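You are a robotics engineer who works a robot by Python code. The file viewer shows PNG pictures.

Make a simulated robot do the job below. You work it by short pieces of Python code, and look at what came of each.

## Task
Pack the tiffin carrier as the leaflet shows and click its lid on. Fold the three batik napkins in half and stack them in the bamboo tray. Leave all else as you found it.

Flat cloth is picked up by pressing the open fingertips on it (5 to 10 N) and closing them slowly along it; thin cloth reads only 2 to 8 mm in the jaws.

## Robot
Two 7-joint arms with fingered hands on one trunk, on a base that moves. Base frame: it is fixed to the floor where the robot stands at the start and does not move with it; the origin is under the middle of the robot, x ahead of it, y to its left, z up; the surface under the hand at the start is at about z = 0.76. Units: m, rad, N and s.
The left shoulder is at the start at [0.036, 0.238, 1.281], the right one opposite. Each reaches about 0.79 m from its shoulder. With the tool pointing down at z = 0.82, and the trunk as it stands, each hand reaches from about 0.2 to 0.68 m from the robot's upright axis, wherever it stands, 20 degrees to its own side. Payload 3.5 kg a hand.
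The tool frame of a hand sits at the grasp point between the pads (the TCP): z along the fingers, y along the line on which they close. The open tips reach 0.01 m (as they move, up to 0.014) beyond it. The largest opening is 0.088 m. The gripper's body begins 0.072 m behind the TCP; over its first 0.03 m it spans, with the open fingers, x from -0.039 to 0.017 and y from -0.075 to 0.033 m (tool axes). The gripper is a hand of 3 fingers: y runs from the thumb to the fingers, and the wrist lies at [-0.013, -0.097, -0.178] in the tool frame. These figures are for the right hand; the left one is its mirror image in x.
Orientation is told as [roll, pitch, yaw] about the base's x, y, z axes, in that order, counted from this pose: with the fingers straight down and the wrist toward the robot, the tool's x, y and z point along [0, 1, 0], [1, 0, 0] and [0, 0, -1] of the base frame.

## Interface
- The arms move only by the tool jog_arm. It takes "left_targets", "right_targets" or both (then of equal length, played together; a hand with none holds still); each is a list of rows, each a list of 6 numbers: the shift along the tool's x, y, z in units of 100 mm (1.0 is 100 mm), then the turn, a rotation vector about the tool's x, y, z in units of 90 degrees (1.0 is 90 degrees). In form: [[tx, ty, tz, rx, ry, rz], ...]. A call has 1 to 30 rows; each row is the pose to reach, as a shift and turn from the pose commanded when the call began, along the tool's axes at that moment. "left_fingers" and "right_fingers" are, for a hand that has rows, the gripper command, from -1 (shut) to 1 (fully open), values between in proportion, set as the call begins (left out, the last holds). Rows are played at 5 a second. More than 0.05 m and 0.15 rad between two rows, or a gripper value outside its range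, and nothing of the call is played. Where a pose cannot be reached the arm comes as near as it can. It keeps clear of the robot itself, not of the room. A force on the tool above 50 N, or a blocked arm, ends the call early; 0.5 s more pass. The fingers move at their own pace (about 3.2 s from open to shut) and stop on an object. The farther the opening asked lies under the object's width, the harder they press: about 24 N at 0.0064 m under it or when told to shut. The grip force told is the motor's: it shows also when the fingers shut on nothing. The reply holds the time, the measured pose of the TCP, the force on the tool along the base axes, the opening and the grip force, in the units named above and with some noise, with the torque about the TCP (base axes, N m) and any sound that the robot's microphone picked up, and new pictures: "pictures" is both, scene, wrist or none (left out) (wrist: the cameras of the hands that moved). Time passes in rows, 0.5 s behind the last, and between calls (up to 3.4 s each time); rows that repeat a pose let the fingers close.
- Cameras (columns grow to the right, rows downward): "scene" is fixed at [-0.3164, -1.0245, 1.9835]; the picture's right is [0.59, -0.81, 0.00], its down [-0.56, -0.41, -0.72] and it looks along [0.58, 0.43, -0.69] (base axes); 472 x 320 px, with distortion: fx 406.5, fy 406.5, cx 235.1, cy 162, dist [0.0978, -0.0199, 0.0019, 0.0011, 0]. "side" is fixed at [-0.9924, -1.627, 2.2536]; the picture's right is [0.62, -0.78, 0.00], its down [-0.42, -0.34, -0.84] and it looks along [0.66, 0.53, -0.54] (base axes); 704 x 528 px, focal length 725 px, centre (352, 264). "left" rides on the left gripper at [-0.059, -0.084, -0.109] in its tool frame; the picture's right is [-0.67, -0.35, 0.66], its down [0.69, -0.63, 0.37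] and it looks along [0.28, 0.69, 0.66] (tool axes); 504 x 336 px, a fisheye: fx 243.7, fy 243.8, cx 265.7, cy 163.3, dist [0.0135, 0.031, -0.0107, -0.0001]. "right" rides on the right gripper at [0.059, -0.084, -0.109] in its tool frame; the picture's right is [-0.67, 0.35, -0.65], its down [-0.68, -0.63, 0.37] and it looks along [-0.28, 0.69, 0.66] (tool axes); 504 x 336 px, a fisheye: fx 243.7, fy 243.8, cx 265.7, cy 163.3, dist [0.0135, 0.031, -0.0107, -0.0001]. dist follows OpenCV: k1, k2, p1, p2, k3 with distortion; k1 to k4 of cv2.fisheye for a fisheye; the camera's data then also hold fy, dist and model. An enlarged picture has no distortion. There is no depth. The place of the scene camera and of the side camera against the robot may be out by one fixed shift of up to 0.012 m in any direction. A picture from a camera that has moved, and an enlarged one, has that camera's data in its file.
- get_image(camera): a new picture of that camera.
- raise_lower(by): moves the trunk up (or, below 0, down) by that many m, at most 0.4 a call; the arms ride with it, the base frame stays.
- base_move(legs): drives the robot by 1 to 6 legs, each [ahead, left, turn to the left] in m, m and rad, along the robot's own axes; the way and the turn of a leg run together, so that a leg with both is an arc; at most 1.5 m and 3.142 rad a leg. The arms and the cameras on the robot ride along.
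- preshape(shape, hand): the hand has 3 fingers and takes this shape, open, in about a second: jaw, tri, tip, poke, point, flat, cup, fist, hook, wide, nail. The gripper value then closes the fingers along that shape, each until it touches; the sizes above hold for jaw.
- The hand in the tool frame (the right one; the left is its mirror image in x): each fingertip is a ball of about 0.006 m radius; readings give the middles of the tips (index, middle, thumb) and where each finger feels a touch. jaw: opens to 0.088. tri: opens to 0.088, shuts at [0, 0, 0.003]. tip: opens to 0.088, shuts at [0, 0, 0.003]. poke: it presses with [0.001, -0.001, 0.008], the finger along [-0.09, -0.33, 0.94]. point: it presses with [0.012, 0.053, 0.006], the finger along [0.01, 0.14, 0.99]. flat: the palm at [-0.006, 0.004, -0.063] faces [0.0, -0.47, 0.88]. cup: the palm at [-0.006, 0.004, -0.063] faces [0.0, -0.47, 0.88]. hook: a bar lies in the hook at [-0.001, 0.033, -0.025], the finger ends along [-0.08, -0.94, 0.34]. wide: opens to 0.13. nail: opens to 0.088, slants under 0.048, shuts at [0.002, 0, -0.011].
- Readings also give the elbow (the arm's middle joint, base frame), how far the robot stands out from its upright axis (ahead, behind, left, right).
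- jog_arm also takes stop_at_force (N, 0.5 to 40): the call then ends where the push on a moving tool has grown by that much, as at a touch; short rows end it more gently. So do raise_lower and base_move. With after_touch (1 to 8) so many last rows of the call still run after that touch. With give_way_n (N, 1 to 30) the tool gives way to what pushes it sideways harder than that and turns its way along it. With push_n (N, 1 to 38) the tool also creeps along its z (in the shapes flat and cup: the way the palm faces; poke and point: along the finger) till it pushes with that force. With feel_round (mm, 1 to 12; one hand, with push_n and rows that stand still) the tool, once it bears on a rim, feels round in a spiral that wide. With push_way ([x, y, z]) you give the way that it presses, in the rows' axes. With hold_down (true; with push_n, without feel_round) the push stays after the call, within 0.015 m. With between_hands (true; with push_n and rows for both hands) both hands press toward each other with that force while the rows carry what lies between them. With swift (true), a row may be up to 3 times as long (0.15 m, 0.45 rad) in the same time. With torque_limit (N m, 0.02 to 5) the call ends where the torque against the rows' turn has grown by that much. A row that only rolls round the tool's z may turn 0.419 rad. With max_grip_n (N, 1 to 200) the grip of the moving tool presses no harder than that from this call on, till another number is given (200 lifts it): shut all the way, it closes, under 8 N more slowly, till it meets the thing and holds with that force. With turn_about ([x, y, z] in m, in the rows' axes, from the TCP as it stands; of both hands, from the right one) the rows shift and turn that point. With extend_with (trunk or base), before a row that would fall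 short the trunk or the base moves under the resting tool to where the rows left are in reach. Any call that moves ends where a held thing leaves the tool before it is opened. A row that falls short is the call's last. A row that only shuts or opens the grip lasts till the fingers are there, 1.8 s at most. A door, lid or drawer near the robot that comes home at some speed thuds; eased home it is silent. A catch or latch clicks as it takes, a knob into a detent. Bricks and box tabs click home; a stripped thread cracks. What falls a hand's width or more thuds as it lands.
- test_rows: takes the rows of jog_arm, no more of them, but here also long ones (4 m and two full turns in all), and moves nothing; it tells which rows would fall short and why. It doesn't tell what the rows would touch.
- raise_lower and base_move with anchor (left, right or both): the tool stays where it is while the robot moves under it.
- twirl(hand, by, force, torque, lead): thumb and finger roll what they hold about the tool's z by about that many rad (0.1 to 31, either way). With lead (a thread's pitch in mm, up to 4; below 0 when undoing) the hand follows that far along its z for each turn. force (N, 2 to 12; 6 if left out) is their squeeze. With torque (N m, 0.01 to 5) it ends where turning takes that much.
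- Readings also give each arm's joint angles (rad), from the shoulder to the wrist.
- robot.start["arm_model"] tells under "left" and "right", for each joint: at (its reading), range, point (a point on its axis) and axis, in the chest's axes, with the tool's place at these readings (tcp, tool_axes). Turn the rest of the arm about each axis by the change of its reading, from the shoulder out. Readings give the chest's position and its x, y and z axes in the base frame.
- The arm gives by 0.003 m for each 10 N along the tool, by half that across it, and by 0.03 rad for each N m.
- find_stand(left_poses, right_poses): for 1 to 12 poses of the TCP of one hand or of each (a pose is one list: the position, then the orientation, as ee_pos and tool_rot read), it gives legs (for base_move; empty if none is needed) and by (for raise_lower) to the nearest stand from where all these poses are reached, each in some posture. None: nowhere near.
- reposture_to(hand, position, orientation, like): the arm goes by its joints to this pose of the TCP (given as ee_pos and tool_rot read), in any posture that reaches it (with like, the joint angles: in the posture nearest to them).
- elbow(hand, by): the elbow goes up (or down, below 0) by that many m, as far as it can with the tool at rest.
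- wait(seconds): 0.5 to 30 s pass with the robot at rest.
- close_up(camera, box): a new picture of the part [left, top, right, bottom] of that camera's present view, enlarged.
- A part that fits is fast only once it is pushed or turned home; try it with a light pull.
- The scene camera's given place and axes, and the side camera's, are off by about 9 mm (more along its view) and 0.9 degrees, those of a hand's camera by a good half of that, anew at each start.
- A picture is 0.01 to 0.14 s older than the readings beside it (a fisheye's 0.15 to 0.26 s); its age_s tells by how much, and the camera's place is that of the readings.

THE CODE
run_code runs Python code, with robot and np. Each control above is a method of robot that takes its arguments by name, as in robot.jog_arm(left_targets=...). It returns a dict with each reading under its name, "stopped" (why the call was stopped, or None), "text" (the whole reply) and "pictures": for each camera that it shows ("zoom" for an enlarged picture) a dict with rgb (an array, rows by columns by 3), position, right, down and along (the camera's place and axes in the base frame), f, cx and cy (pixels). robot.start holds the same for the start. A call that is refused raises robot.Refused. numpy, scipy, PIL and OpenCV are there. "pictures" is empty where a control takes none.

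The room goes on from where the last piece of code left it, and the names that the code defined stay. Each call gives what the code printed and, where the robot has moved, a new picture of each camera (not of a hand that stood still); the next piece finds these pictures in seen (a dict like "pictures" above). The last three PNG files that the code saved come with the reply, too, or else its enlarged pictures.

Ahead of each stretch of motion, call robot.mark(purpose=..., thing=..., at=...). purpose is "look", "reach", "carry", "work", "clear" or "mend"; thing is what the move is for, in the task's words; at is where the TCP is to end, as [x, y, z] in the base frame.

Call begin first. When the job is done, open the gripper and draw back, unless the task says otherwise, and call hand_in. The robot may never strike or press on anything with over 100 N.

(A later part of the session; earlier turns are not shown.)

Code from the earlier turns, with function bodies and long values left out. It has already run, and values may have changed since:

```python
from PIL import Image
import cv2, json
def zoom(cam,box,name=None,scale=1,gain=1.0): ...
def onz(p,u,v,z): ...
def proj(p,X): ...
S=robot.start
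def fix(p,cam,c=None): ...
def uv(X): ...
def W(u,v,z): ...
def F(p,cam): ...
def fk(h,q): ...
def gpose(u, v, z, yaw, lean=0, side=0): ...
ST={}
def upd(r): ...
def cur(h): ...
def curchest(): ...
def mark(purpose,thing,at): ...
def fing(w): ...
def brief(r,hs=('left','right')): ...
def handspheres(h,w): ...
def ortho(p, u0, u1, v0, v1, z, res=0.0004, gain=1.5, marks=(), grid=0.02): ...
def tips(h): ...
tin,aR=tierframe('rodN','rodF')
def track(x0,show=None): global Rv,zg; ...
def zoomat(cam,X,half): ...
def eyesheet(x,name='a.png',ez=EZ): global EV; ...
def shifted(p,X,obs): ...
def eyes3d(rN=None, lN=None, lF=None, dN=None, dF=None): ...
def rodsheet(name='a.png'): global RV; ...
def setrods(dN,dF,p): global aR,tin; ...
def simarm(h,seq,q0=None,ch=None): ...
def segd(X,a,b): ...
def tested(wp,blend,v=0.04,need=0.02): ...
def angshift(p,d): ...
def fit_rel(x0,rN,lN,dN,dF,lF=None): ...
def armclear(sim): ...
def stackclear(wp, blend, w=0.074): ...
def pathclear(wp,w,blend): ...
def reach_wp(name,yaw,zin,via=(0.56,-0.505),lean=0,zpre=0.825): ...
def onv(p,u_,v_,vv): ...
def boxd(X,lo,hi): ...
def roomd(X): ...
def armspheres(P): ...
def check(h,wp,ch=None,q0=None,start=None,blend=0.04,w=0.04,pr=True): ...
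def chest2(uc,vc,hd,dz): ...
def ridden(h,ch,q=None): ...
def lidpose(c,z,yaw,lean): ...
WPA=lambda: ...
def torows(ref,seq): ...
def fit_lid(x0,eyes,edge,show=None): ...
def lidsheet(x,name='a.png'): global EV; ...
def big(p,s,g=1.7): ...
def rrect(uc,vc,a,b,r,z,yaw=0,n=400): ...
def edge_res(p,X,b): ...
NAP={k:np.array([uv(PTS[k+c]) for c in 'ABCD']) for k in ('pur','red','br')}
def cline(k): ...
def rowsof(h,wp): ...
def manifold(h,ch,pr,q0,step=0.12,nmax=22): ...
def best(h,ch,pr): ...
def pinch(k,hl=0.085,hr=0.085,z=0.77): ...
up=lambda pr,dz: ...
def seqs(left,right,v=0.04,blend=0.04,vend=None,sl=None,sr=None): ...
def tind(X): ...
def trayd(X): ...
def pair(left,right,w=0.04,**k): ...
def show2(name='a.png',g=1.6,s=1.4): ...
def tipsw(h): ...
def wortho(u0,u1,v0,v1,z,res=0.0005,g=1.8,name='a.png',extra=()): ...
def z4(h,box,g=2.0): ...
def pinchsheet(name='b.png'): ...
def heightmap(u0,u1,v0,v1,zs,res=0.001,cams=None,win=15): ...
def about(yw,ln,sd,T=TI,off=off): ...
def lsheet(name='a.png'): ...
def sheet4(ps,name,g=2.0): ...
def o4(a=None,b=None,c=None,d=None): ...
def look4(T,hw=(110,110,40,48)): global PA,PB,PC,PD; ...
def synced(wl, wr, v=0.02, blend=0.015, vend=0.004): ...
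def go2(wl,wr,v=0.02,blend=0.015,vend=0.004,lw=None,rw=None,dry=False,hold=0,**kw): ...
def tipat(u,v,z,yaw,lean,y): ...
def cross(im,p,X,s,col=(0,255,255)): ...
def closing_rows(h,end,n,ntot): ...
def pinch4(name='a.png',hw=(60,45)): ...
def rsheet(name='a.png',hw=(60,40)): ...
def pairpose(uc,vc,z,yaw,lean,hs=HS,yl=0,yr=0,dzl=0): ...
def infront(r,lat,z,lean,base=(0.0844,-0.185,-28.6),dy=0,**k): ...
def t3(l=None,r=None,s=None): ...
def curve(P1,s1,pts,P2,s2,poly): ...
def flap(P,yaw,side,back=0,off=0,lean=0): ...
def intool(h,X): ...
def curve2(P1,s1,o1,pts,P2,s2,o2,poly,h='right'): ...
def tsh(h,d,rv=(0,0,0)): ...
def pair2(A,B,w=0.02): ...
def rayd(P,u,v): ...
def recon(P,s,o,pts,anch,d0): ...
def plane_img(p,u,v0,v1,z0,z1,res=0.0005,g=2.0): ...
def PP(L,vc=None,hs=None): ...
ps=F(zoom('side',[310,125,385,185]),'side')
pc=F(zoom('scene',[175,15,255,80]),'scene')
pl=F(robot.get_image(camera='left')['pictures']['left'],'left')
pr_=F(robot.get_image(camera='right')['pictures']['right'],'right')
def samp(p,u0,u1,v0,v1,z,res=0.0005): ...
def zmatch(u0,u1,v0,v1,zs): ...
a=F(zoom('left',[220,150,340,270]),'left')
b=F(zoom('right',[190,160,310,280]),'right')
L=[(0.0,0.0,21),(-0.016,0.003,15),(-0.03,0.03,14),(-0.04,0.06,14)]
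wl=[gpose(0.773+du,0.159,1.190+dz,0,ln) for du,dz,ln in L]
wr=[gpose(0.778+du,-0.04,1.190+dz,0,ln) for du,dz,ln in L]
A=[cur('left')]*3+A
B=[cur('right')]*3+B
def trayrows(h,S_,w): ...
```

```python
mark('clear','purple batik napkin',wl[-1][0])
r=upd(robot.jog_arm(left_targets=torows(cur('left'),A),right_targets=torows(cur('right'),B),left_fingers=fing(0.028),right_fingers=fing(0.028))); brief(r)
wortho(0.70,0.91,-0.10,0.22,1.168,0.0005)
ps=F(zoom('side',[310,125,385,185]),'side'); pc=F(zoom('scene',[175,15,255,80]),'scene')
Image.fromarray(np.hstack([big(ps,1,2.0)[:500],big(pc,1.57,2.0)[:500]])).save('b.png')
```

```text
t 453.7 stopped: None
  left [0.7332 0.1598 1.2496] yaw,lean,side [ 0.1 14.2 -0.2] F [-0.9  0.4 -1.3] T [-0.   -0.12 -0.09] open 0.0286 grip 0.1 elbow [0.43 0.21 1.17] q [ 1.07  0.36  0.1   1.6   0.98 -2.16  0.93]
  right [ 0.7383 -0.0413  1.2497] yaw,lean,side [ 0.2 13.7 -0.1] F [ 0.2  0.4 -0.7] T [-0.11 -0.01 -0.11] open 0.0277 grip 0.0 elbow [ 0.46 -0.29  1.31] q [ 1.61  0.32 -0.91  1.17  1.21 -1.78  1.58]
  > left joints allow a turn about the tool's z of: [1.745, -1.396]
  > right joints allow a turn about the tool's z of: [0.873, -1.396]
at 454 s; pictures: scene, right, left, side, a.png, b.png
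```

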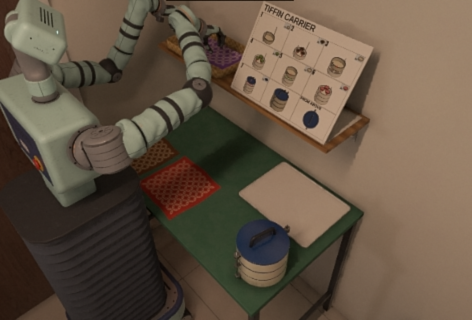

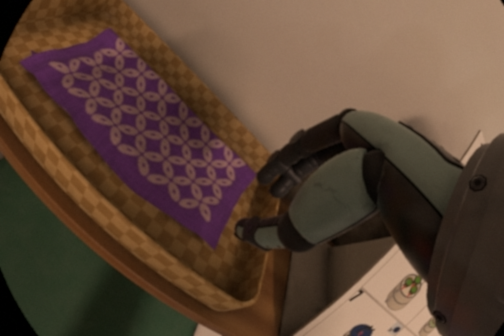

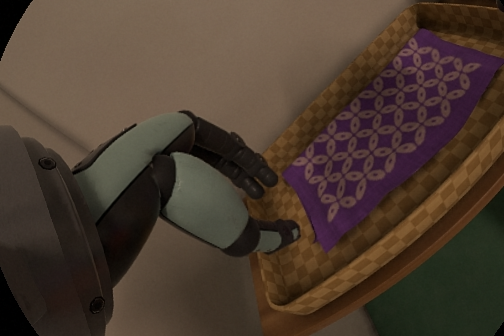

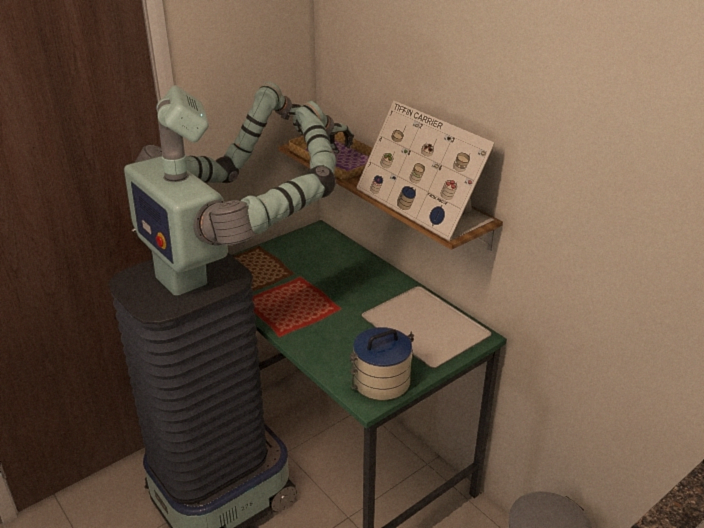

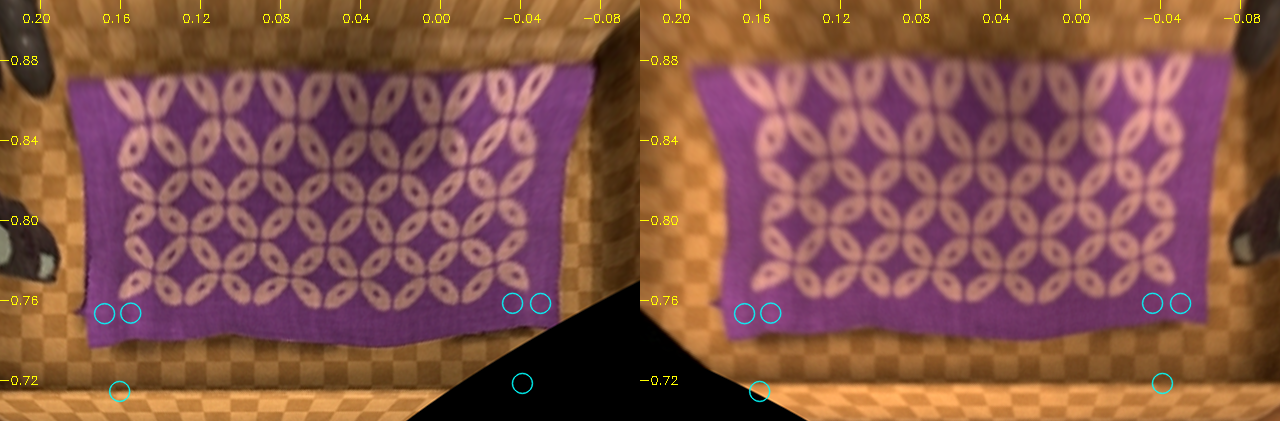

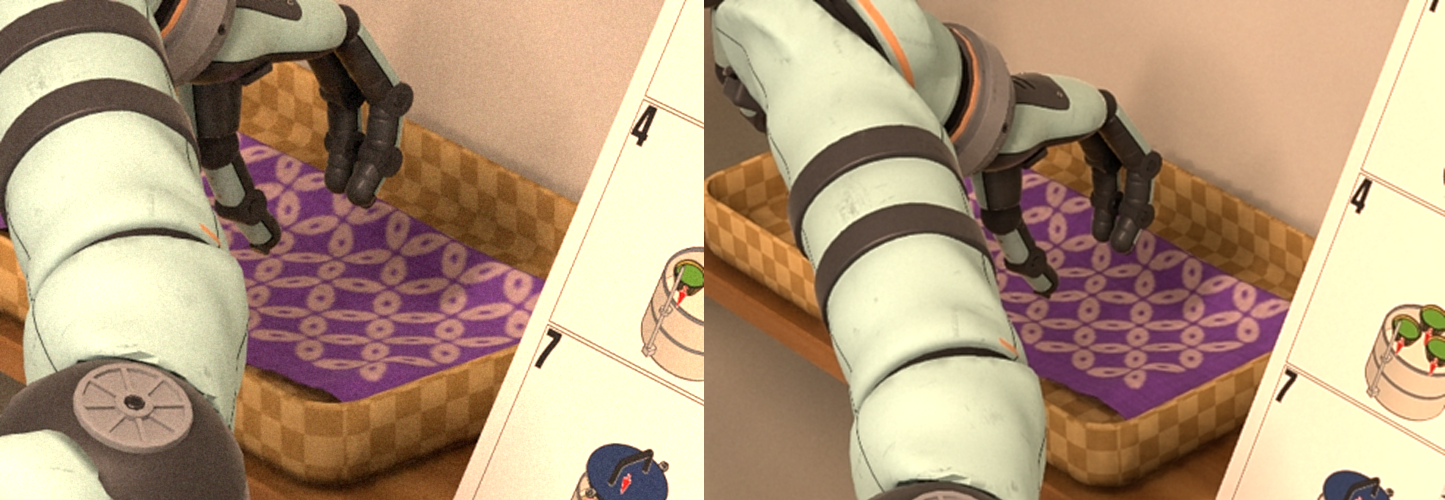

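```python
ps=F(zoom('side',[225,235,350,345]),'side'); pc=F(zoom('scene',[105,120,230,230]),'scene')
ims=[ortho(q,0.31,0.62,-0.25,0.33,0.7605,0.0008,1.6,[],grid=0.04) for q in (ps,pc)]
Image.fromarray(np.hstack(ims)).save('a.png')
print(NAP['red'].round(4),NAP['br'].round(4),cline('red'),cline('br'))
def way(k,hl,hr,z):
    pl,pr2=pinch(k,hl,hr,z); a=uv(pl[0]); b=uv(pr2[0])
    wl=[gpose(0.62,0.6*0.16+0.4*a[1],1.25,0,14),gpose(0.55,0.25*0.16+0.75*a[1],1.08,0,8),up(pl,0.06),pl]
    wr=[gpose(0.62,0.6*-0.04+0.4*b[1],1.25,0,14),gpose(0.55,0.25*-0.04+0.75*b[1],1.08,0,8),up(pr2,0.06),pr2]
    return wl,wr
wl,wr=way('red',0.09,0.09,0.80)
check('left',wl,w=0.066); check('right',wr,w=0.066); pair(wl,wr,0.066); A,B=go2(wl,wr,v=0.04,blend=0.05,dry=True)
```

```text
[[ 0.5903  0.0256  0.7605]
 [ 0.5855 -0.2242  0.7615]
 [ 0.3357 -0.2174  0.7614]
 [ 0.3403  0.0312  0.7611]] [[0.5889 0.2988 0.7608]
 [0.5857 0.0518 0.7607]
 [0.3373 0.0599 0.7611]
 [0.3402 0.3047 0.7612]] (array([ 0.4629, -0.0962,  0.7611]), array([ 0.019 ,  0.9998, -0.0028])) (array([0.463 , 0.1788, 0.7609]), array([0.0123, 0.9999, 0.0005]))
left arm {'lwall': 0.024} hand {'table': 0.03} err 0.0032 margin 0.01(j6) |q6|min 1.53 q [ 0.19  0.36 -0.93  1.83  0.22 -1.53  1.51] elbow [0.21 0.25 0.99]
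right arm {} hand {'table': 0.03} err 0.0001 margin 0.27(j4) |q6|min 1.56 q [ 0.66  0.68 -1.49  1.91  0.47 -1.56  2.16] elbow [ 0.33 -0.46  1.08]
20 rows; min gap hands,tiffin,tray [0.022 0.27  0.037] at rows [19 19  0]
22 rows; span 0.18 0.201
every row is in reach
at 454 s; pictures: scene, side, a.png
```

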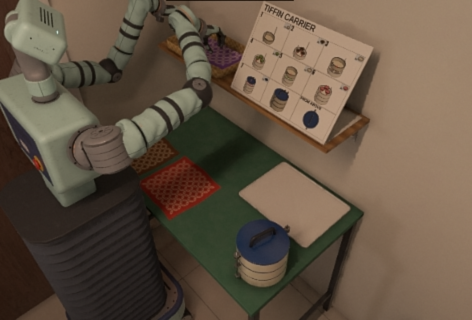

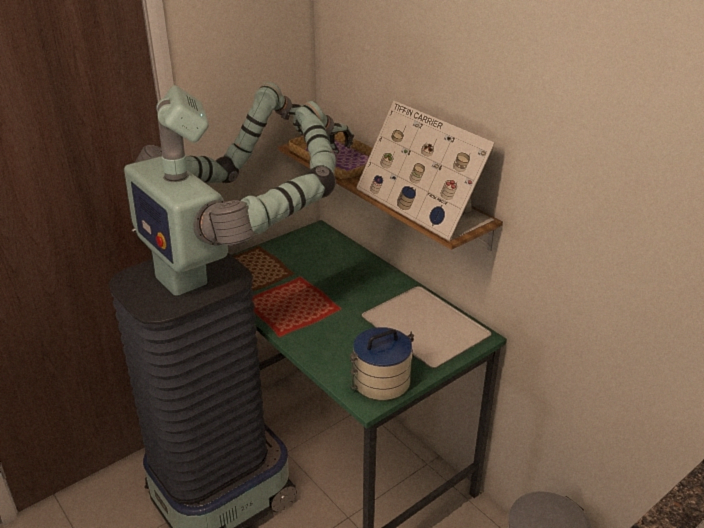

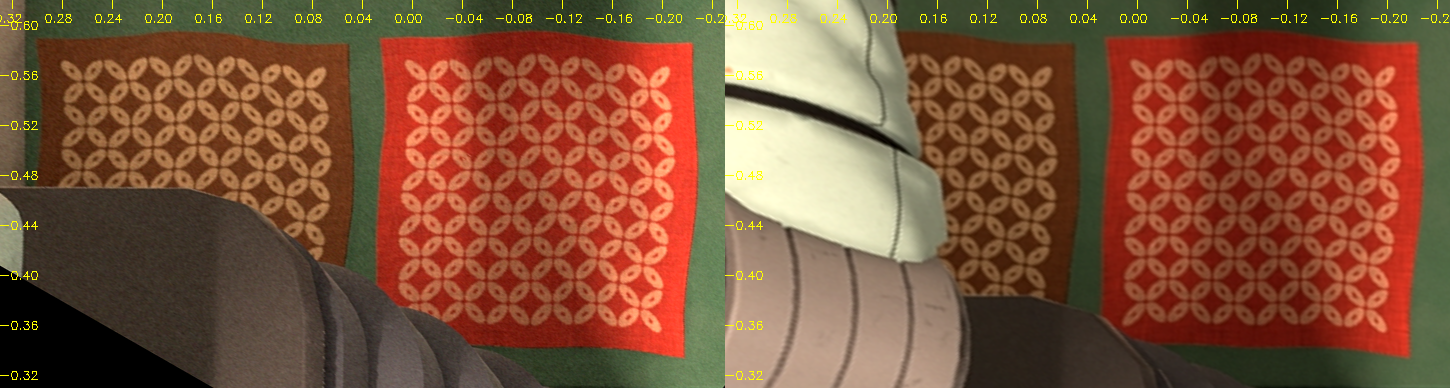

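```python
def way(k,hl,hr,z,l1=28,l2=24,u1=0.63,u2=0.57,z1=1.24,z2=1.06,s=((0.16),(-0.04))):
    pl,pr2=pinch(k,hl,hr,z); a=uv(pl[0]); b=uv(pr2[0])
    wl=[gpose(u1,0.6*s[0]+0.4*a[1],z1,0,l1),gpose(u2,0.25*s[0]+0.75*a[1],z2,0,l2),gpose(a[0]+0.02,a[1],z+0.08,-1,7),pl]
    wr=[gpose(u1,0.6*s[1]+0.4*b[1],z1,0,l1),gpose(u2,0.25*s[1]+0.75*b[1],z2,0,l2),gpose(b[0]+0.02,b[1],z+0.08,-1,7),pr2]
    return wl,wr
for kw in [dict(),dict(l1=32,l2=28),dict(l1=26,l2=20,u2=0.59)]:
    wl,wr=way('red',0.09,0.09,0.80,**kw); print(kw)
    check('left',wl,w=0.066); check('right',wr,w=0.066); pair(wl,wr,0.066)
print(ST['stands out'])
```

```text
{}
left arm {'lwall': 0.037} hand {'shelf': 0.04, 'table': 0.03} err 0.0001 margin 0.22(j4) |q6|min 1.50 q [ 0.13  0.31 -0.86  1.83  0.18 -1.5   1.41] elbow [0.19 0.23 0.98]
right arm {} hand {'shelf': 0.04, 'table': 0.03} err 0.0002 margin 0.28(j4) |q6|min 1.55 q [ 0.74  0.68 -1.58  1.91  0.49 -1.55  2.24] elbow [ 0.34 -0.46  1.09]
19 rows; min gap hands,tiffin,tray [0.022 0.27  0.035] at rows [18 18  0]
{'l1': 32, 'l2': 28}
left arm {'lwall': 0.038} hand {'shelf': 0.042, 'table': 0.03} err 0.0 margin 0.20(j4) |q6|min 1.49 q [ 0.1   0.29 -0.84  1.83  0.16 -1.49  1.38] elbow [0.18 0.23 0.98]
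right arm {} hand {'shelf': 0.042, 'table': 0.03} err 0.0002 margin 0.27(j4) |q6|min 1.55 q [ 0.75  0.68 -1.59  1.91  0.5  -1.55  2.25] elbow [ 0.34 -0.46  1.1 ]
19 rows; min gap hands,tiffin,tray [0.022 0.27  0.035] at rows [18 18  0]
{'l1': 26, 'l2': 20, 'u2': 0.59}
left arm {'lwall': 0.036} hand {'shelf': 0.03, 'table': 0.03} err 0.0001 margin 0.29(j4) |q6|min 1.50 q [ 0.13  0.31 -0.86  1.83  0.18 -1.5   1.41] elbow [0.19 0.23 0.98]
right arm {} hand {'shelf': 0.03, 'board': 0.048, 'table': 0.03} err 0.0002 margin 0.33(j4) |q6|min 1.55 q [ 0.7   0.68 -1.53  1.91  0.48 -1.55  2.2 ] elbow [ 0.33 -0.46  1.09]
19 rows; min gap hands,tiffin,tray [0.022 0.27  0.036] at rows [18 18  0]
[0.66, 0.26, 0.35, 0.3]
at 454 s; pictures: none, as the robot has not moved
```

```python
wl,wr=way('red',0.094,0.094,0.797)
A,B=go2(wl,wr,v=0.04,blend=0.05,dry=True)
mark('reach','red batik napkin',wl[-1][0])
r=go2(wl,wr,v=0.04,blend=0.05,vend=0.004,lw=0.066,rw=0.066); print(ST['stands out'])
wortho(0.38,0.60,-0.25,0.05,0.7605,0.00045,g=1.6)
print(tipsw('left').round(4),tipsw('right').round(4))
```

```text
22 rows; span 0.188 0.201
every row is in reach
t 457.8 stopped: stopped in row 15 (left hand): the arm was blocked (forearm on something outside); the commanded pose is now the measured one
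  left [0.5143 0.0023 0.9433] yaw,lean,side [-0.9 13.  -0.2] F [ 0.1 -0.1  1.1] T [ 0.06  0.12 -0.03] open 0.0652 grip 0.1 elbow [0.2  0.23 0.98] q [ 0.15  0.28 -0.7   2.19  0.22 -1.75  1.31]
  right [ 0.5131 -0.1805  0.9341] yaw,lean,side [-1.  12.6  0.4] F [ 1.1 -0.8 -0.4] T [-0.13  0.2   0.13] open 0.0661 grip 0.1 elbow [ 0.36 -0.47  1.13] q [ 0.86  0.75 -1.42  2.21  0.64 -1.92  2.3 ]
  > left joints allow a turn about the tool's z of: [5.76, -0.698]
  > right joints allow a turn about the tool's z of: [1.222, -4.014]
  > the left forearm leant on something, up to 64 N
  > hardest press of base, trunk or arm so far: 63 N
  > stops so far: 1
  > stopped in row 15 (left hand): the arm was blocked (forearm on something outside); the commanded pose is now the measured one
[0.45, 0.26, 0.37, 0.46]
[[ 0.5512 -0.0032  0.948 ]
 [ 0.5528  0.0114  0.9489]
 [ 0.4749  0.0033  0.933 ]] [[ 0.5509 -0.1762  0.9403]
 [ 0.5496 -0.1909  0.9396]
 [ 0.4747 -0.1798  0.9217]]
at 458 s; hardest press of base, trunk or arm so far: 63 N; pictures: scene, right, left, side, a.png
```

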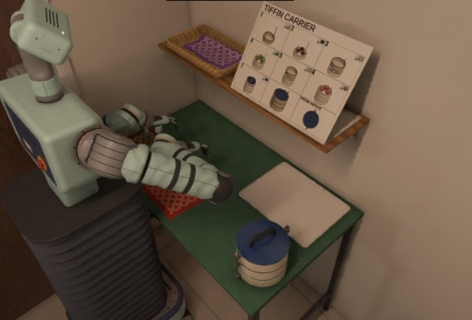

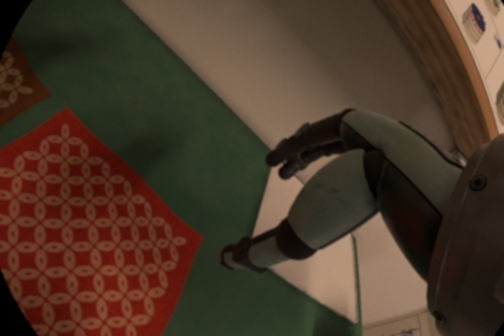

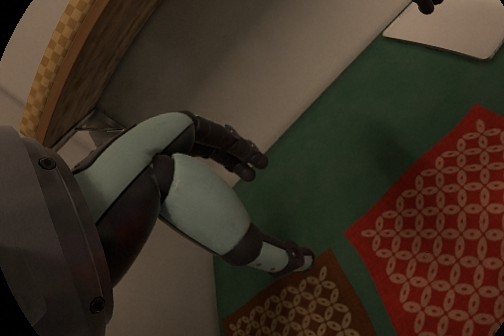

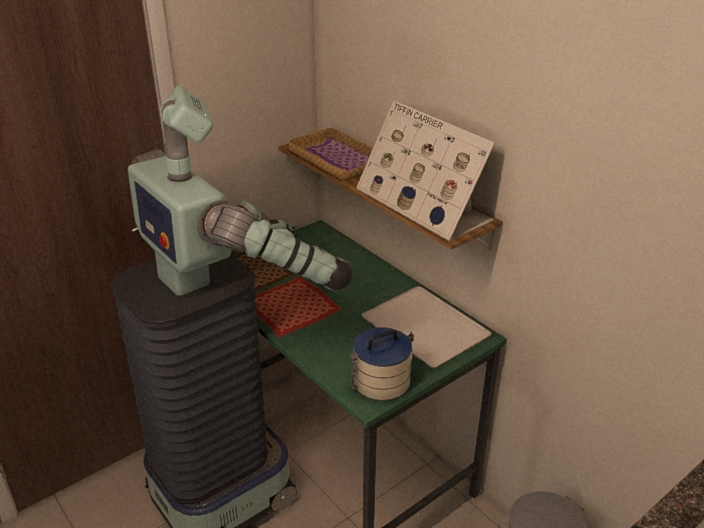

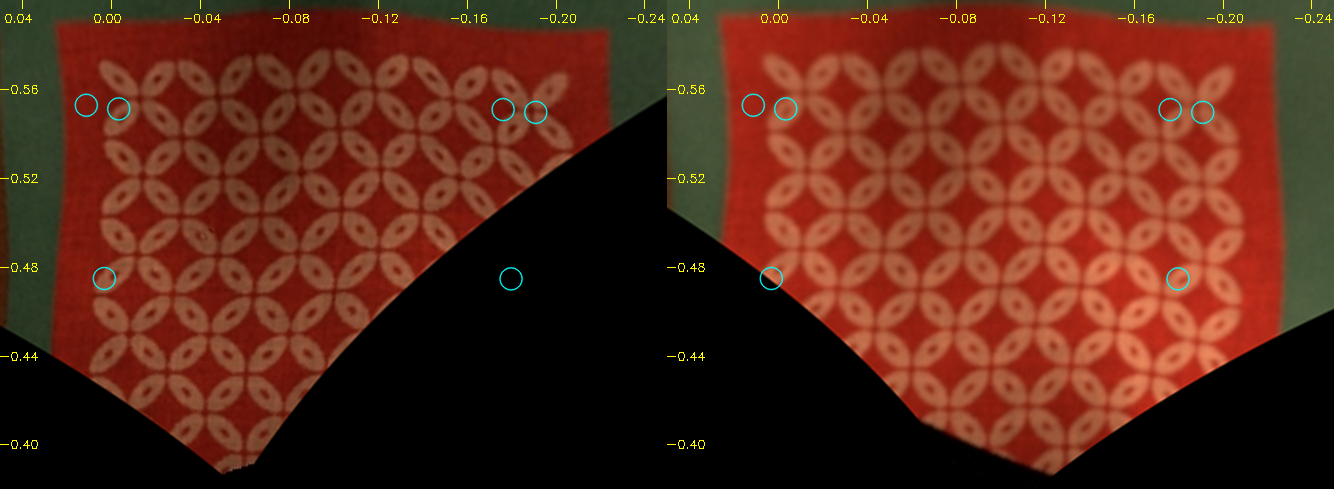

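```python
print(r['text'])
x_,R_,P_,A_=fk('left',ST['left_joint angles']); ch=curchest(); Pw=P_@ch[1].T+ch[0]; print(uv(Pw).round(3))
ims=[]
for cam in ('side','scene'):
    p=fix(S['pictures'][cam],cam); im=np.clip(p['rgb']*1.5,0,255).astype(np.uint8).copy(); s=2 if cam=='side' else 3
    im=cv2.resize(im,None,fx=s,fy=s,interpolation=cv2.INTER_CUBIC)
    for u in (0,0.1,0.2,0.3):
        c=proj(p,np.array([W(u,0.333,z) for z in (0.0,0.5,0.76,0.98,1.2,1.6)]))*s
        for q in c: cv2.circle(im,(int(q[0]),int(q[1])),3,(0,255,255),-1)
    c=proj(p,np.array([W(0.2,0.293,0.98)]))[0]*s; cv2.circle(im,(int(c[0]),int(c[1])),6,(255,0,0),2)
    Image.fromarray(im).save('a.png' if cam=='side' else 'b.png')
```

```text
time: 457.8
left_ee_pos: [0.5035, -0.1047, 0.9433]
left_tool_rot: [-0.004, -0.227, -0.225]
left_contact_force: [0.1, -0.1, 1.1]
left_wrist_torque: [0.08, 0.11, -0.03]
left_opening: 0.0652
left_grasp_force: 0.1
left_shape: jaw
left_fingertips: [[-0.0049, 0.0371, 0.0038], [0.0097, 0.0387, 0.0032], [0.0004, -0.0407, 0.0012]]
left_joint angles: [0.154, 0.279, -0.703, 2.189, 0.22, -1.747, 1.307]
left_elbow: [0.245, 0.178, 0.985]
right_ee_pos: [0.4644, -0.2832, 0.9341]
right_tool_rot: [0.007, -0.22, -0.227]
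right_contact_force: [0.9, -1.0, -0.4]
right_wrist_torque: [-0.09, 0.22, 0.13]
right_opening: 0.0661
right_grasp_force: 0.1
right_shape: jaw
right_fingertips: [[0.0049, 0.0381, 0.0022], [-0.0098, 0.037, 0.0026], [0.0, -0.0402, 0.0037]]
right_joint angles: [0.857, 0.75, -1.417, 2.206, 0.644, -1.916, 2.3]
right_elbow: [0.258, -0.538, 1.131]
left joints allow a turn about the tool's z of: [5.76, -0.698]
right joints allow a turn about the tool's z of: [1.222, -4.014]
the left forearm leant on something, up to 64 N
trunk travel left (down, up): [-0.349, 0.105]
robot x, y, heading: [0.0982, -0.1002, -0.216]
stands out: [0.45, 0.26, 0.37, 0.46]
chest position: [0.0899, -0.1035, 1.2744]
chest axes: [[0.9762, -0.2132, -0.0396], [0.2135, 0.9769, 0.0038], [0.0379, -0.0122, 0.9992]]
hardest press of base, trunk or arm so far: 63 N
stops so far: 1
stopped in row 15 (left hand): the arm was blocked (forearm on something outside); the commanded pose is now the measured one
[[0.148 0.093 1.274]
 [0.152 0.16  1.275]
 [0.162 0.185 1.188]
 [0.209 0.223 0.984]
 [0.274 0.155 1.004]
 [0.378 0.019 1.096]
 [0.42  0.019 1.061]]
at 458 s; hardest press of base, trunk or arm so far: 63 N; pictures: a.png, b.png
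```

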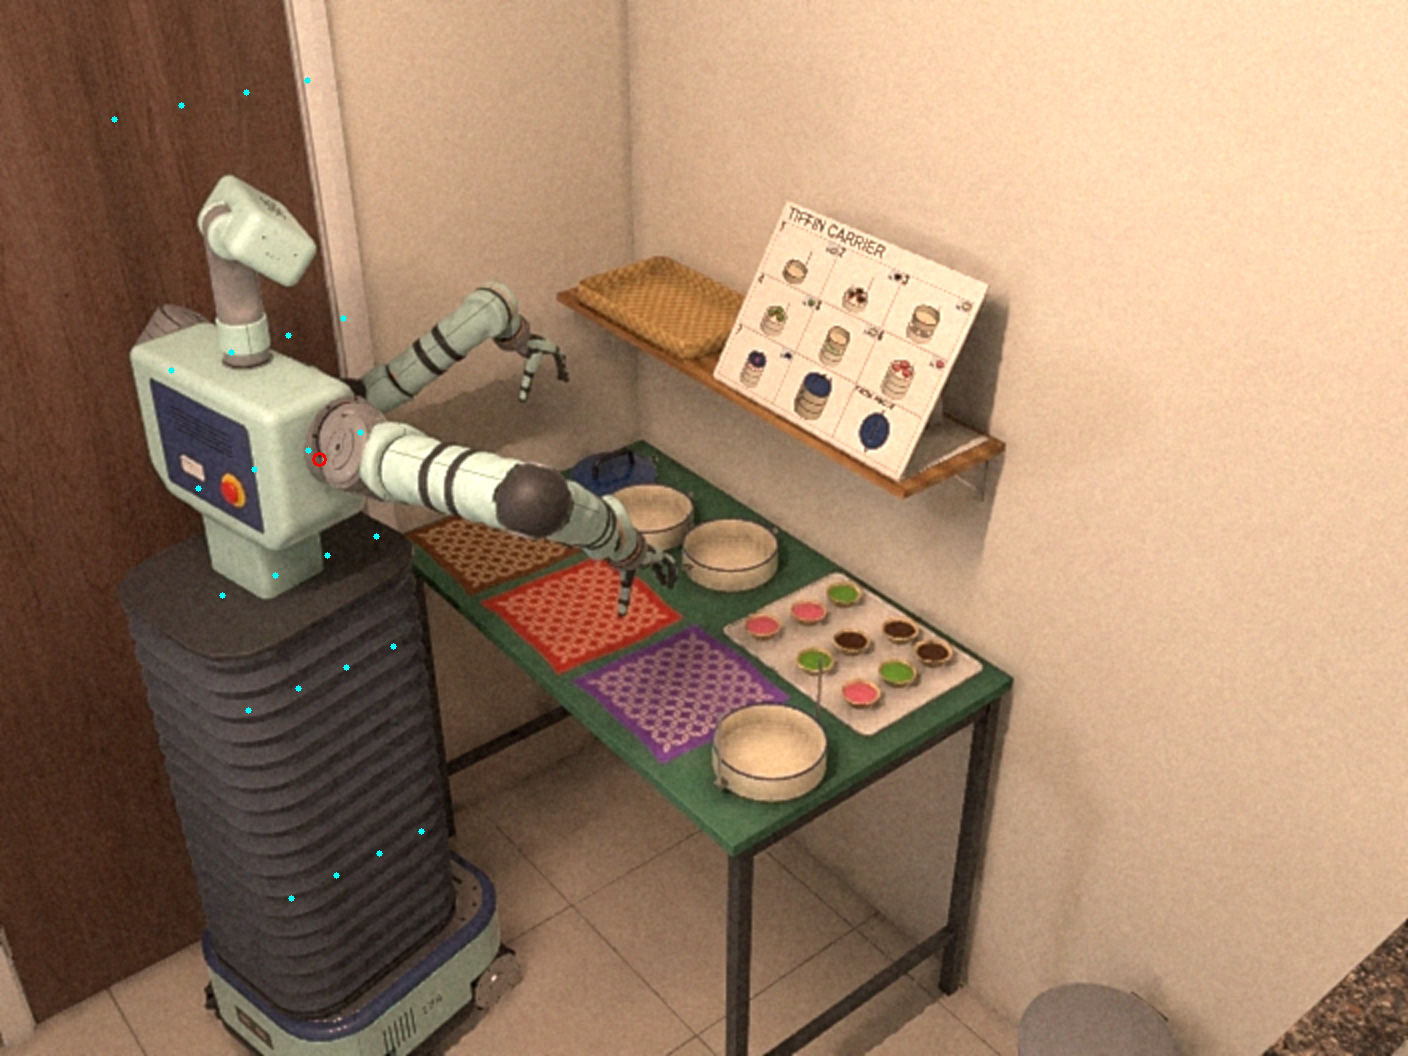

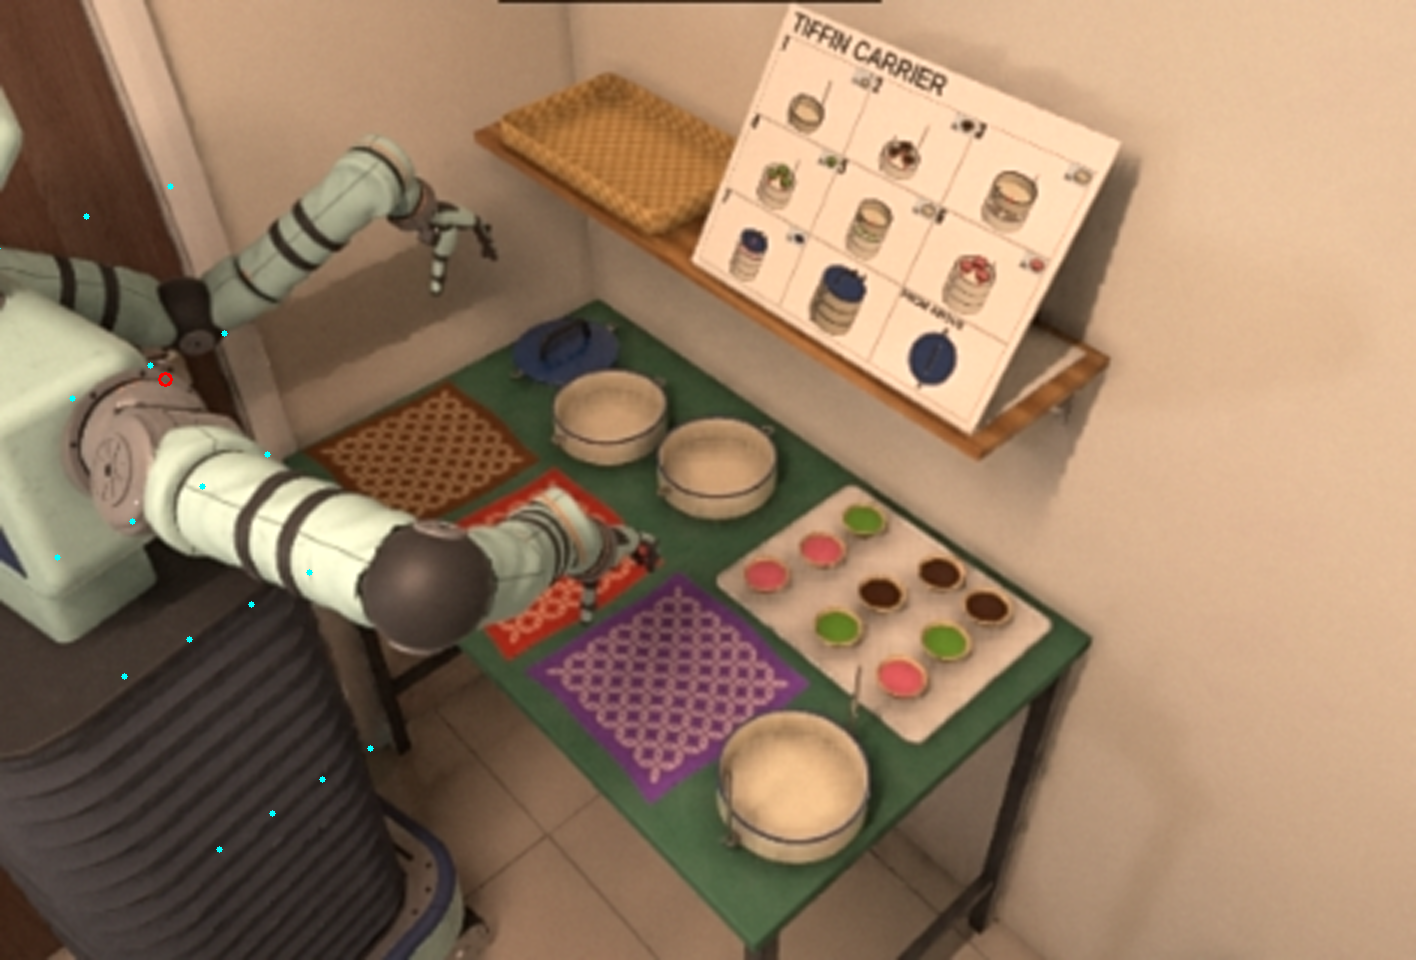

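```python
im=S['pictures']['scene']['rgb'][95:150,25:95]; a=cv2.resize(np.clip(im*2.0,0,255).astype(np.uint8),None,fx=9,fy=9,interpolation=cv2.INTER_CUBIC)
Image.fromarray(a).save('a.png')
q=zoom('side',[110,170,230,270]); Image.fromarray(big(q,1.2,2.0)).save('b.png')
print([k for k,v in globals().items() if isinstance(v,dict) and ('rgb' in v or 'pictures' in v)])
for k,v in list(globals().items()):
    if isinstance(v,dict) and 'rgb' in v: print(k,v['rgb'].shape,uv(np.array(v['position'])).round(2))
```

```text
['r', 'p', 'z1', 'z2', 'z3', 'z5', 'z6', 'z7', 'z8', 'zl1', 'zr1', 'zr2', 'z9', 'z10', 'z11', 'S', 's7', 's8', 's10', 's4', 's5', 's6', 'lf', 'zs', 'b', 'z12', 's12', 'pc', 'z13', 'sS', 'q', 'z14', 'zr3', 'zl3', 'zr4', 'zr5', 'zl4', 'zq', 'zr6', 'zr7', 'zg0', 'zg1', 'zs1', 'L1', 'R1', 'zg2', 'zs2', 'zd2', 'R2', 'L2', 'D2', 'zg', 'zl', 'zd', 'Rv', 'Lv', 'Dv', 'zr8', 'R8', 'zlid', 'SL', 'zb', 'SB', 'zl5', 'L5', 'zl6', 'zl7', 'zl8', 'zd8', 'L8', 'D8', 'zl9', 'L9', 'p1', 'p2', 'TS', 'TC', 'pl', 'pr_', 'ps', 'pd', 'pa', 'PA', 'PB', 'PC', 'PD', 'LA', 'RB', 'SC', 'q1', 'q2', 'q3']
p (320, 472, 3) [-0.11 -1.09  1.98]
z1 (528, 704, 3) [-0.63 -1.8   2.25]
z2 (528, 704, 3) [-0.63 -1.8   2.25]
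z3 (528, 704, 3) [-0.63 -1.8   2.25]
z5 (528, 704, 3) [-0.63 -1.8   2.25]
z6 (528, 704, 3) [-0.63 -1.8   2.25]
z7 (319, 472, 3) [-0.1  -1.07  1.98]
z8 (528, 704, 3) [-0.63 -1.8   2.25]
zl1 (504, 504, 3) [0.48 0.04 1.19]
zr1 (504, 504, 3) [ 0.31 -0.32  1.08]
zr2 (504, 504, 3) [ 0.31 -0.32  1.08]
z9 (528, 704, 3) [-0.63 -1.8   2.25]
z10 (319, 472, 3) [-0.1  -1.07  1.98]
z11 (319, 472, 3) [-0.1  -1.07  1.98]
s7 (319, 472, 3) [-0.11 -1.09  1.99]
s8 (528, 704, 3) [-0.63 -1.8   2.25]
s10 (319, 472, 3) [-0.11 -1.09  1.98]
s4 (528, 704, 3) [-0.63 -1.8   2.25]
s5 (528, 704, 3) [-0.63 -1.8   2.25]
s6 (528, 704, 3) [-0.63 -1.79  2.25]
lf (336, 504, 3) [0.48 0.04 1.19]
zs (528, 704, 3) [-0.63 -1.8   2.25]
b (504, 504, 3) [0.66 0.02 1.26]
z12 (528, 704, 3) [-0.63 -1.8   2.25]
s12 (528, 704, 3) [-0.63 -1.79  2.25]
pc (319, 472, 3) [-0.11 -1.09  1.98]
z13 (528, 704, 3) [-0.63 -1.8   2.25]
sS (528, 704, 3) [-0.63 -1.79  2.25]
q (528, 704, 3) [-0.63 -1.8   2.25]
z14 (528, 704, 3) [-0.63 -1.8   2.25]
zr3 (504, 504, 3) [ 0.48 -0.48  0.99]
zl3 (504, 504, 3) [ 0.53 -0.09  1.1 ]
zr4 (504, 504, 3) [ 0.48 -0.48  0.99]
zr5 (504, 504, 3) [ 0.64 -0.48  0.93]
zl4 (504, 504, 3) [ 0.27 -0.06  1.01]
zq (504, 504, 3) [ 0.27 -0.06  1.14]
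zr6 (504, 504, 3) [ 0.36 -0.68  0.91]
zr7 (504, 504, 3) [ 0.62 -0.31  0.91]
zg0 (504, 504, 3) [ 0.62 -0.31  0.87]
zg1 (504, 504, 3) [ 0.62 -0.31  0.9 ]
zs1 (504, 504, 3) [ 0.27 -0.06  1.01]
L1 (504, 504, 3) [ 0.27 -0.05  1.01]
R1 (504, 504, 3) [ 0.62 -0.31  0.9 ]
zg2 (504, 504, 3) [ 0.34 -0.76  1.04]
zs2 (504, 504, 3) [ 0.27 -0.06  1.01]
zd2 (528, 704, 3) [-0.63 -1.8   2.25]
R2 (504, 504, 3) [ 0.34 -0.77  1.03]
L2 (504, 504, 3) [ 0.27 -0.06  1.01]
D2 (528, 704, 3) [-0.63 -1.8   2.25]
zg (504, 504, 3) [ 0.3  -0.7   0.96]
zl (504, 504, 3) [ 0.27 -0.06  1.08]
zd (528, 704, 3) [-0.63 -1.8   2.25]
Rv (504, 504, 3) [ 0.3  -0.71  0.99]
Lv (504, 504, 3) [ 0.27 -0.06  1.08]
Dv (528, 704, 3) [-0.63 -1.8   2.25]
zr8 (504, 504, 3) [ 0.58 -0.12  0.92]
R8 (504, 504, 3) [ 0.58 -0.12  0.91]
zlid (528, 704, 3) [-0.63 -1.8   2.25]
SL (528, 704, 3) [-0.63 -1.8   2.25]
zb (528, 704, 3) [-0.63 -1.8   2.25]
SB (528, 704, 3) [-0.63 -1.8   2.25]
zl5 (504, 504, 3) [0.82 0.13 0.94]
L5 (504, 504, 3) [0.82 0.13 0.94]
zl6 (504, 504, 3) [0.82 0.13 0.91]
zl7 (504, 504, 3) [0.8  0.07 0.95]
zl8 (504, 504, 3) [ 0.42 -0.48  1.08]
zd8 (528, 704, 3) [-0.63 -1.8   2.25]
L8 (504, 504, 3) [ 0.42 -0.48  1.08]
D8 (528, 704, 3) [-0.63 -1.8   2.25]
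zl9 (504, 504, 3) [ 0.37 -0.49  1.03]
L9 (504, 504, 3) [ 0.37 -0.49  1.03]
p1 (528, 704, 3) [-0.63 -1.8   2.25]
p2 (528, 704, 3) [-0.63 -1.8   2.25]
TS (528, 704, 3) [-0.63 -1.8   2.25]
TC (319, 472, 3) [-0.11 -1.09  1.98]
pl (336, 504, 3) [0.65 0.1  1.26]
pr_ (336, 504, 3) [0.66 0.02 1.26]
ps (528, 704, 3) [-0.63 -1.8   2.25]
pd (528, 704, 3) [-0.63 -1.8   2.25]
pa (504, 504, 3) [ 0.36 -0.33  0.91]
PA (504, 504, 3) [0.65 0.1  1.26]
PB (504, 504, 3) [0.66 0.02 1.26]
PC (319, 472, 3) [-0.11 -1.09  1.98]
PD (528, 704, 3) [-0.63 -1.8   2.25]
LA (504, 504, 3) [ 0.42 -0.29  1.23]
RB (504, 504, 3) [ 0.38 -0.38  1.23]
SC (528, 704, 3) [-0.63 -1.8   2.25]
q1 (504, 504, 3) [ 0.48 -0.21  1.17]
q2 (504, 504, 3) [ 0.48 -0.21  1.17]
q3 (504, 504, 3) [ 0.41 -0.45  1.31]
at 458 s; hardest press of base, trunk or arm so far: 63 N; pictures: a.png, b.png
```

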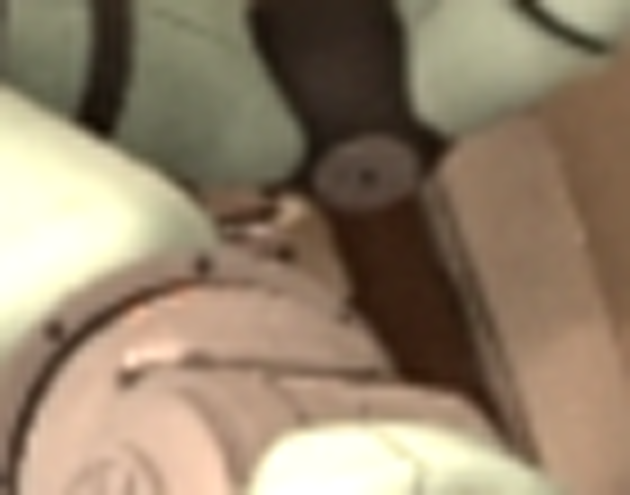

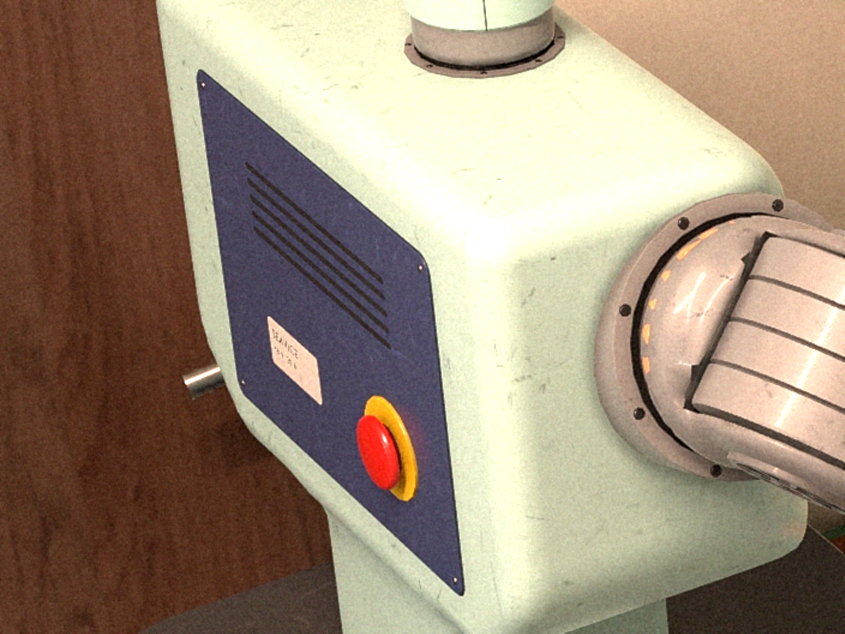

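```python
def onv(p,px,py,v):
    C=uv(np.array(p['position'])); import numpy as _n
    X=onz(p,px,py,1.0); X=uv(X) if True else X
    d=X-C; return (C+d*(v-C[1])/d[1]).round(3)
Q=F(q,'side')
for v in (0.26,0.28,0.30,0.333): print(v,onv(Q,188/1.2,385/1.2,v),onv(Q,220/1.2,375/1.2,v))
Sc=fix(S['pictures']['scene'],'scene')
for v in (0.26,0.28,0.30,0.333): print(v,onv(Sc,25+290/9,95+210/9,v),onv(Sc,25+250/9,95+235/9,v),onv(Sc,25+225/9,95+225/9,v))
print('frame',onv(Sc,25+440/9,95+180/9,0.333),onv(Sc,25+545/9,95+130/9,0.333))
# any stored wrist pictures that show the door?
for k in ('lf','zl4','zq','L1','L2','zl','Lv'):
    p=globals()[k]
    try: print(k,proj(p,np.array([W(0.2,0.3,1.0)])).round())
    except Exception as e: print(k,e)
```

```text
0.26 [0.096 0.26  1.03 ] [0.114 0.26  1.029]
0.28 [0.103 0.28  1.018] [0.121 0.28  1.018]
0.3 [0.11  0.3   1.006] [0.128 0.3   1.006]
0.333 [0.122 0.333 0.987] [0.14  0.333 0.986]
0.26 [0.211 0.26  1.033] [0.193 0.26  1.03 ] [0.186 0.26  1.039]
0.28 [0.216 0.28  1.019] [0.197 0.28  1.016] [0.19  0.28  1.025]
0.3 [0.22  0.3   1.005] [0.202 0.3   1.001] [0.194 0.3   1.011]
0.333 [0.228 0.333 0.982] [0.209 0.333 0.978] [0.201 0.333 0.988]
frame [0.292 0.333 0.965] [0.343 0.333 0.967]
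lf [[255. 532.]]
zl4 [[129.  33.]]
zq [[377. 188.]]
L1 [[ 526. -841.]]
L2 [[136.  71.]]
zl [[-149. -397.]]
Lv [[ 18. -71.]]
at 458 s; hardest press of base, trunk or arm so far: 63 N; pictures: none, as the robot has not moved
```

```python
def roomd(X):
    return {'lwall':0.333-X[:,1],'handle':boxd(X,[0.085,0.262,0.995],[0.24,0.34,1.045]),'frame':boxd(X,[0.27,0.305,0.0],[0.35,0.34,2.1]),'bwall':0.908-X[:,0],'shelf':boxd(X,[0.685,-0.61,1.138],[0.91,0.265,1.163]),'board':boxd(X,[0.69,-0.61,1.16],[0.91,-0.168,1.5]),
            'table':boxd(X,[0.30,-0.69,0.0],[0.91,0.315,0.76]),'tiffin':np.hypot(np.maximum(np.hypot(X[:,0]-tin[0],X[:,1]-tin[1])-0.1,0),np.maximum(X[:,2]-0.915,0))}
ch=curchest(); q0=np.array(ST['left_joint angles'])
print('now'); 
for t in manifold('left',ch,cur('left'),q0)[::2]: print(t[0],t[1].round(2),t[2].round(2),round(t[3],2),round(t[4],3))
print('red pinch')
for t in manifold('left',ch,pinch('red',0.094,0.094,0.77)[0],q0)[::2]: print(t[0],t[1].round(2),t[2].round(2),round(t[3],2),round(t[4],3))
```

```text
now
-21 [ 1.42  0.66 -1.95  2.2   0.82 -1.82  2.79] [0.45 0.25 1.25] 0.21 0.024
-19 [ 1.28  0.7  -1.82  2.2   0.79 -1.86  2.67] [0.44 0.27 1.22] 0.31 0.002
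-17 [ 1.14  0.73 -1.68  2.2   0.75 -1.9   2.54] [0.42 0.29 1.19] 0.31 -0.015
-15 [ 1.    0.73 -1.54  2.2   0.71 -1.92  2.42] [0.4  0.3  1.16] 0.31 -0.026
-13 [ 0.87  0.72 -1.4   2.2   0.66 -1.93  2.28] [0.38 0.3  1.13] 0.31 -0.032
-11 [ 0.74  0.69 -1.27  2.2   0.6  -1.93  2.15] [0.36 0.3  1.1 ] 0.31 -0.055
-9 [ 0.61  0.64 -1.15  2.2   0.54 -1.92  2.  ] [0.33 0.3  1.07] 0.32 -0.057
-7 [ 0.5   0.58 -1.03  2.19  0.47 -1.9   1.85] [0.3  0.29 1.05] 0.32 -0.048
-5 [ 0.39  0.51 -0.93  2.19  0.4  -1.87  1.7 ] [0.28 0.28 1.02] 0.32 -0.034
-3 [ 0.29  0.42 -0.83  2.18  0.33 -1.82  1.55] [0.25 0.26 1.01] 0.33 -0.051
-1 [ 0.2   0.33 -0.74  2.18  0.25 -1.77  1.39] [0.22 0.23 0.99] 0.33 -0.034
1 [ 0.12  0.22 -0.67  2.18  0.18 -1.71  1.23] [0.2  0.21 0.98] 0.34 -0.006
3 [ 0.04  0.12 -0.6   2.17  0.11 -1.65  1.07] [0.18 0.18 0.97] 0.34 0.024
5 [-0.03  0.   -0.53  2.17  0.05 -1.58  0.9 ] [0.15 0.15 0.97] 0.35 0.053
7 [-0.09 -0.12 -0.48  2.16 -0.01 -1.5   0.74] [0.14 0.11 0.98] 0.28 0.08
9 [-0.15 -0.24 -0.42  2.16 -0.06 -1.42  0.58] [0.12 0.08 0.98] 0.16 0.101
11 [-0.21 -0.36 -0.38  2.16 -0.1  -1.34  0.41] [0.11 0.04 1.  ] 0.04 0.113
red pinch
-21 [ 1.29  0.32 -2.28  1.76  0.66 -1.4   2.9 ] [0.45 0.17 1.18] 0.1 0.082
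-19 [ 1.19  0.4  -2.15  1.76  0.62 -1.44  2.76] [0.44 0.2  1.16] 0.24 0.059
-17 [ 1.07  0.47 -2.01  1.77  0.58 -1.47  2.63] [0.42 0.23 1.13] 0.38 0.035
-15 [ 0.95  0.52 -1.87  1.77  0.54 -1.5   2.49] [0.4  0.25 1.11] 0.51 0.015
-13 [ 0.83  0.55 -1.73  1.77  0.49 -1.51  2.35] [0.37 0.26 1.09] 0.65 -0.012
-11 [ 0.71  0.56 -1.59  1.77  0.43 -1.51  2.21] [0.35 0.27 1.07] 0.74 -0.029
-9 [ 0.59  0.55 -1.45  1.77  0.38 -1.51  2.07] [0.32 0.28 1.05] 0.74 -0.034
-7 [ 0.47  0.53 -1.31  1.77  0.32 -1.49  1.93] [0.29 0.28 1.03] 0.74 -0.033
-5 [ 0.35  0.49 -1.18  1.77  0.26 -1.47  1.79] [0.26 0.27 1.01] 0.75 -0.041
-3 [ 0.25  0.43 -1.05  1.76  0.2  -1.44  1.64] [0.23 0.26 1.  ] 0.75 -0.06
-1 [ 0.15  0.36 -0.93  1.76  0.14 -1.4   1.49] [0.2  0.24 0.99] 0.75 -0.043
1 [ 0.06  0.28 -0.82  1.76  0.07 -1.35  1.33] [0.18 0.22 0.98] 0.68 -0.021
3 [-0.02  0.19 -0.71  1.75  0.02 -1.3   1.17] [0.15 0.2  0.97] 0.59 0.004
5 [-0.1   0.09 -0.61  1.75 -0.04 -1.24  1.01] [0.13 0.17 0.97] 0.49 0.031
7 [-0.16 -0.02 -0.51  1.74 -0.09 -1.18  0.85] [0.11 0.14 0.97] 0.39 0.057
9 [-0.22 -0.13 -0.42  1.74 -0.13 -1.11  0.69] [0.1  0.11 0.98] 0.27 0.082
11 [-0.27 -0.24 -0.33  1.74 -0.17 -1.04  0.52] [0.09 0.08 0.99] 0.16 0.102
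13 [-0.31 -0.36 -0.25  1.73 -0.19 -0.98  0.35] [0.09 0.05 1.  ] 0.04 0.113
at 458 s; hardest press of base, trunk or arm so far: 63 N; pictures: none, as the robot has not moved
```

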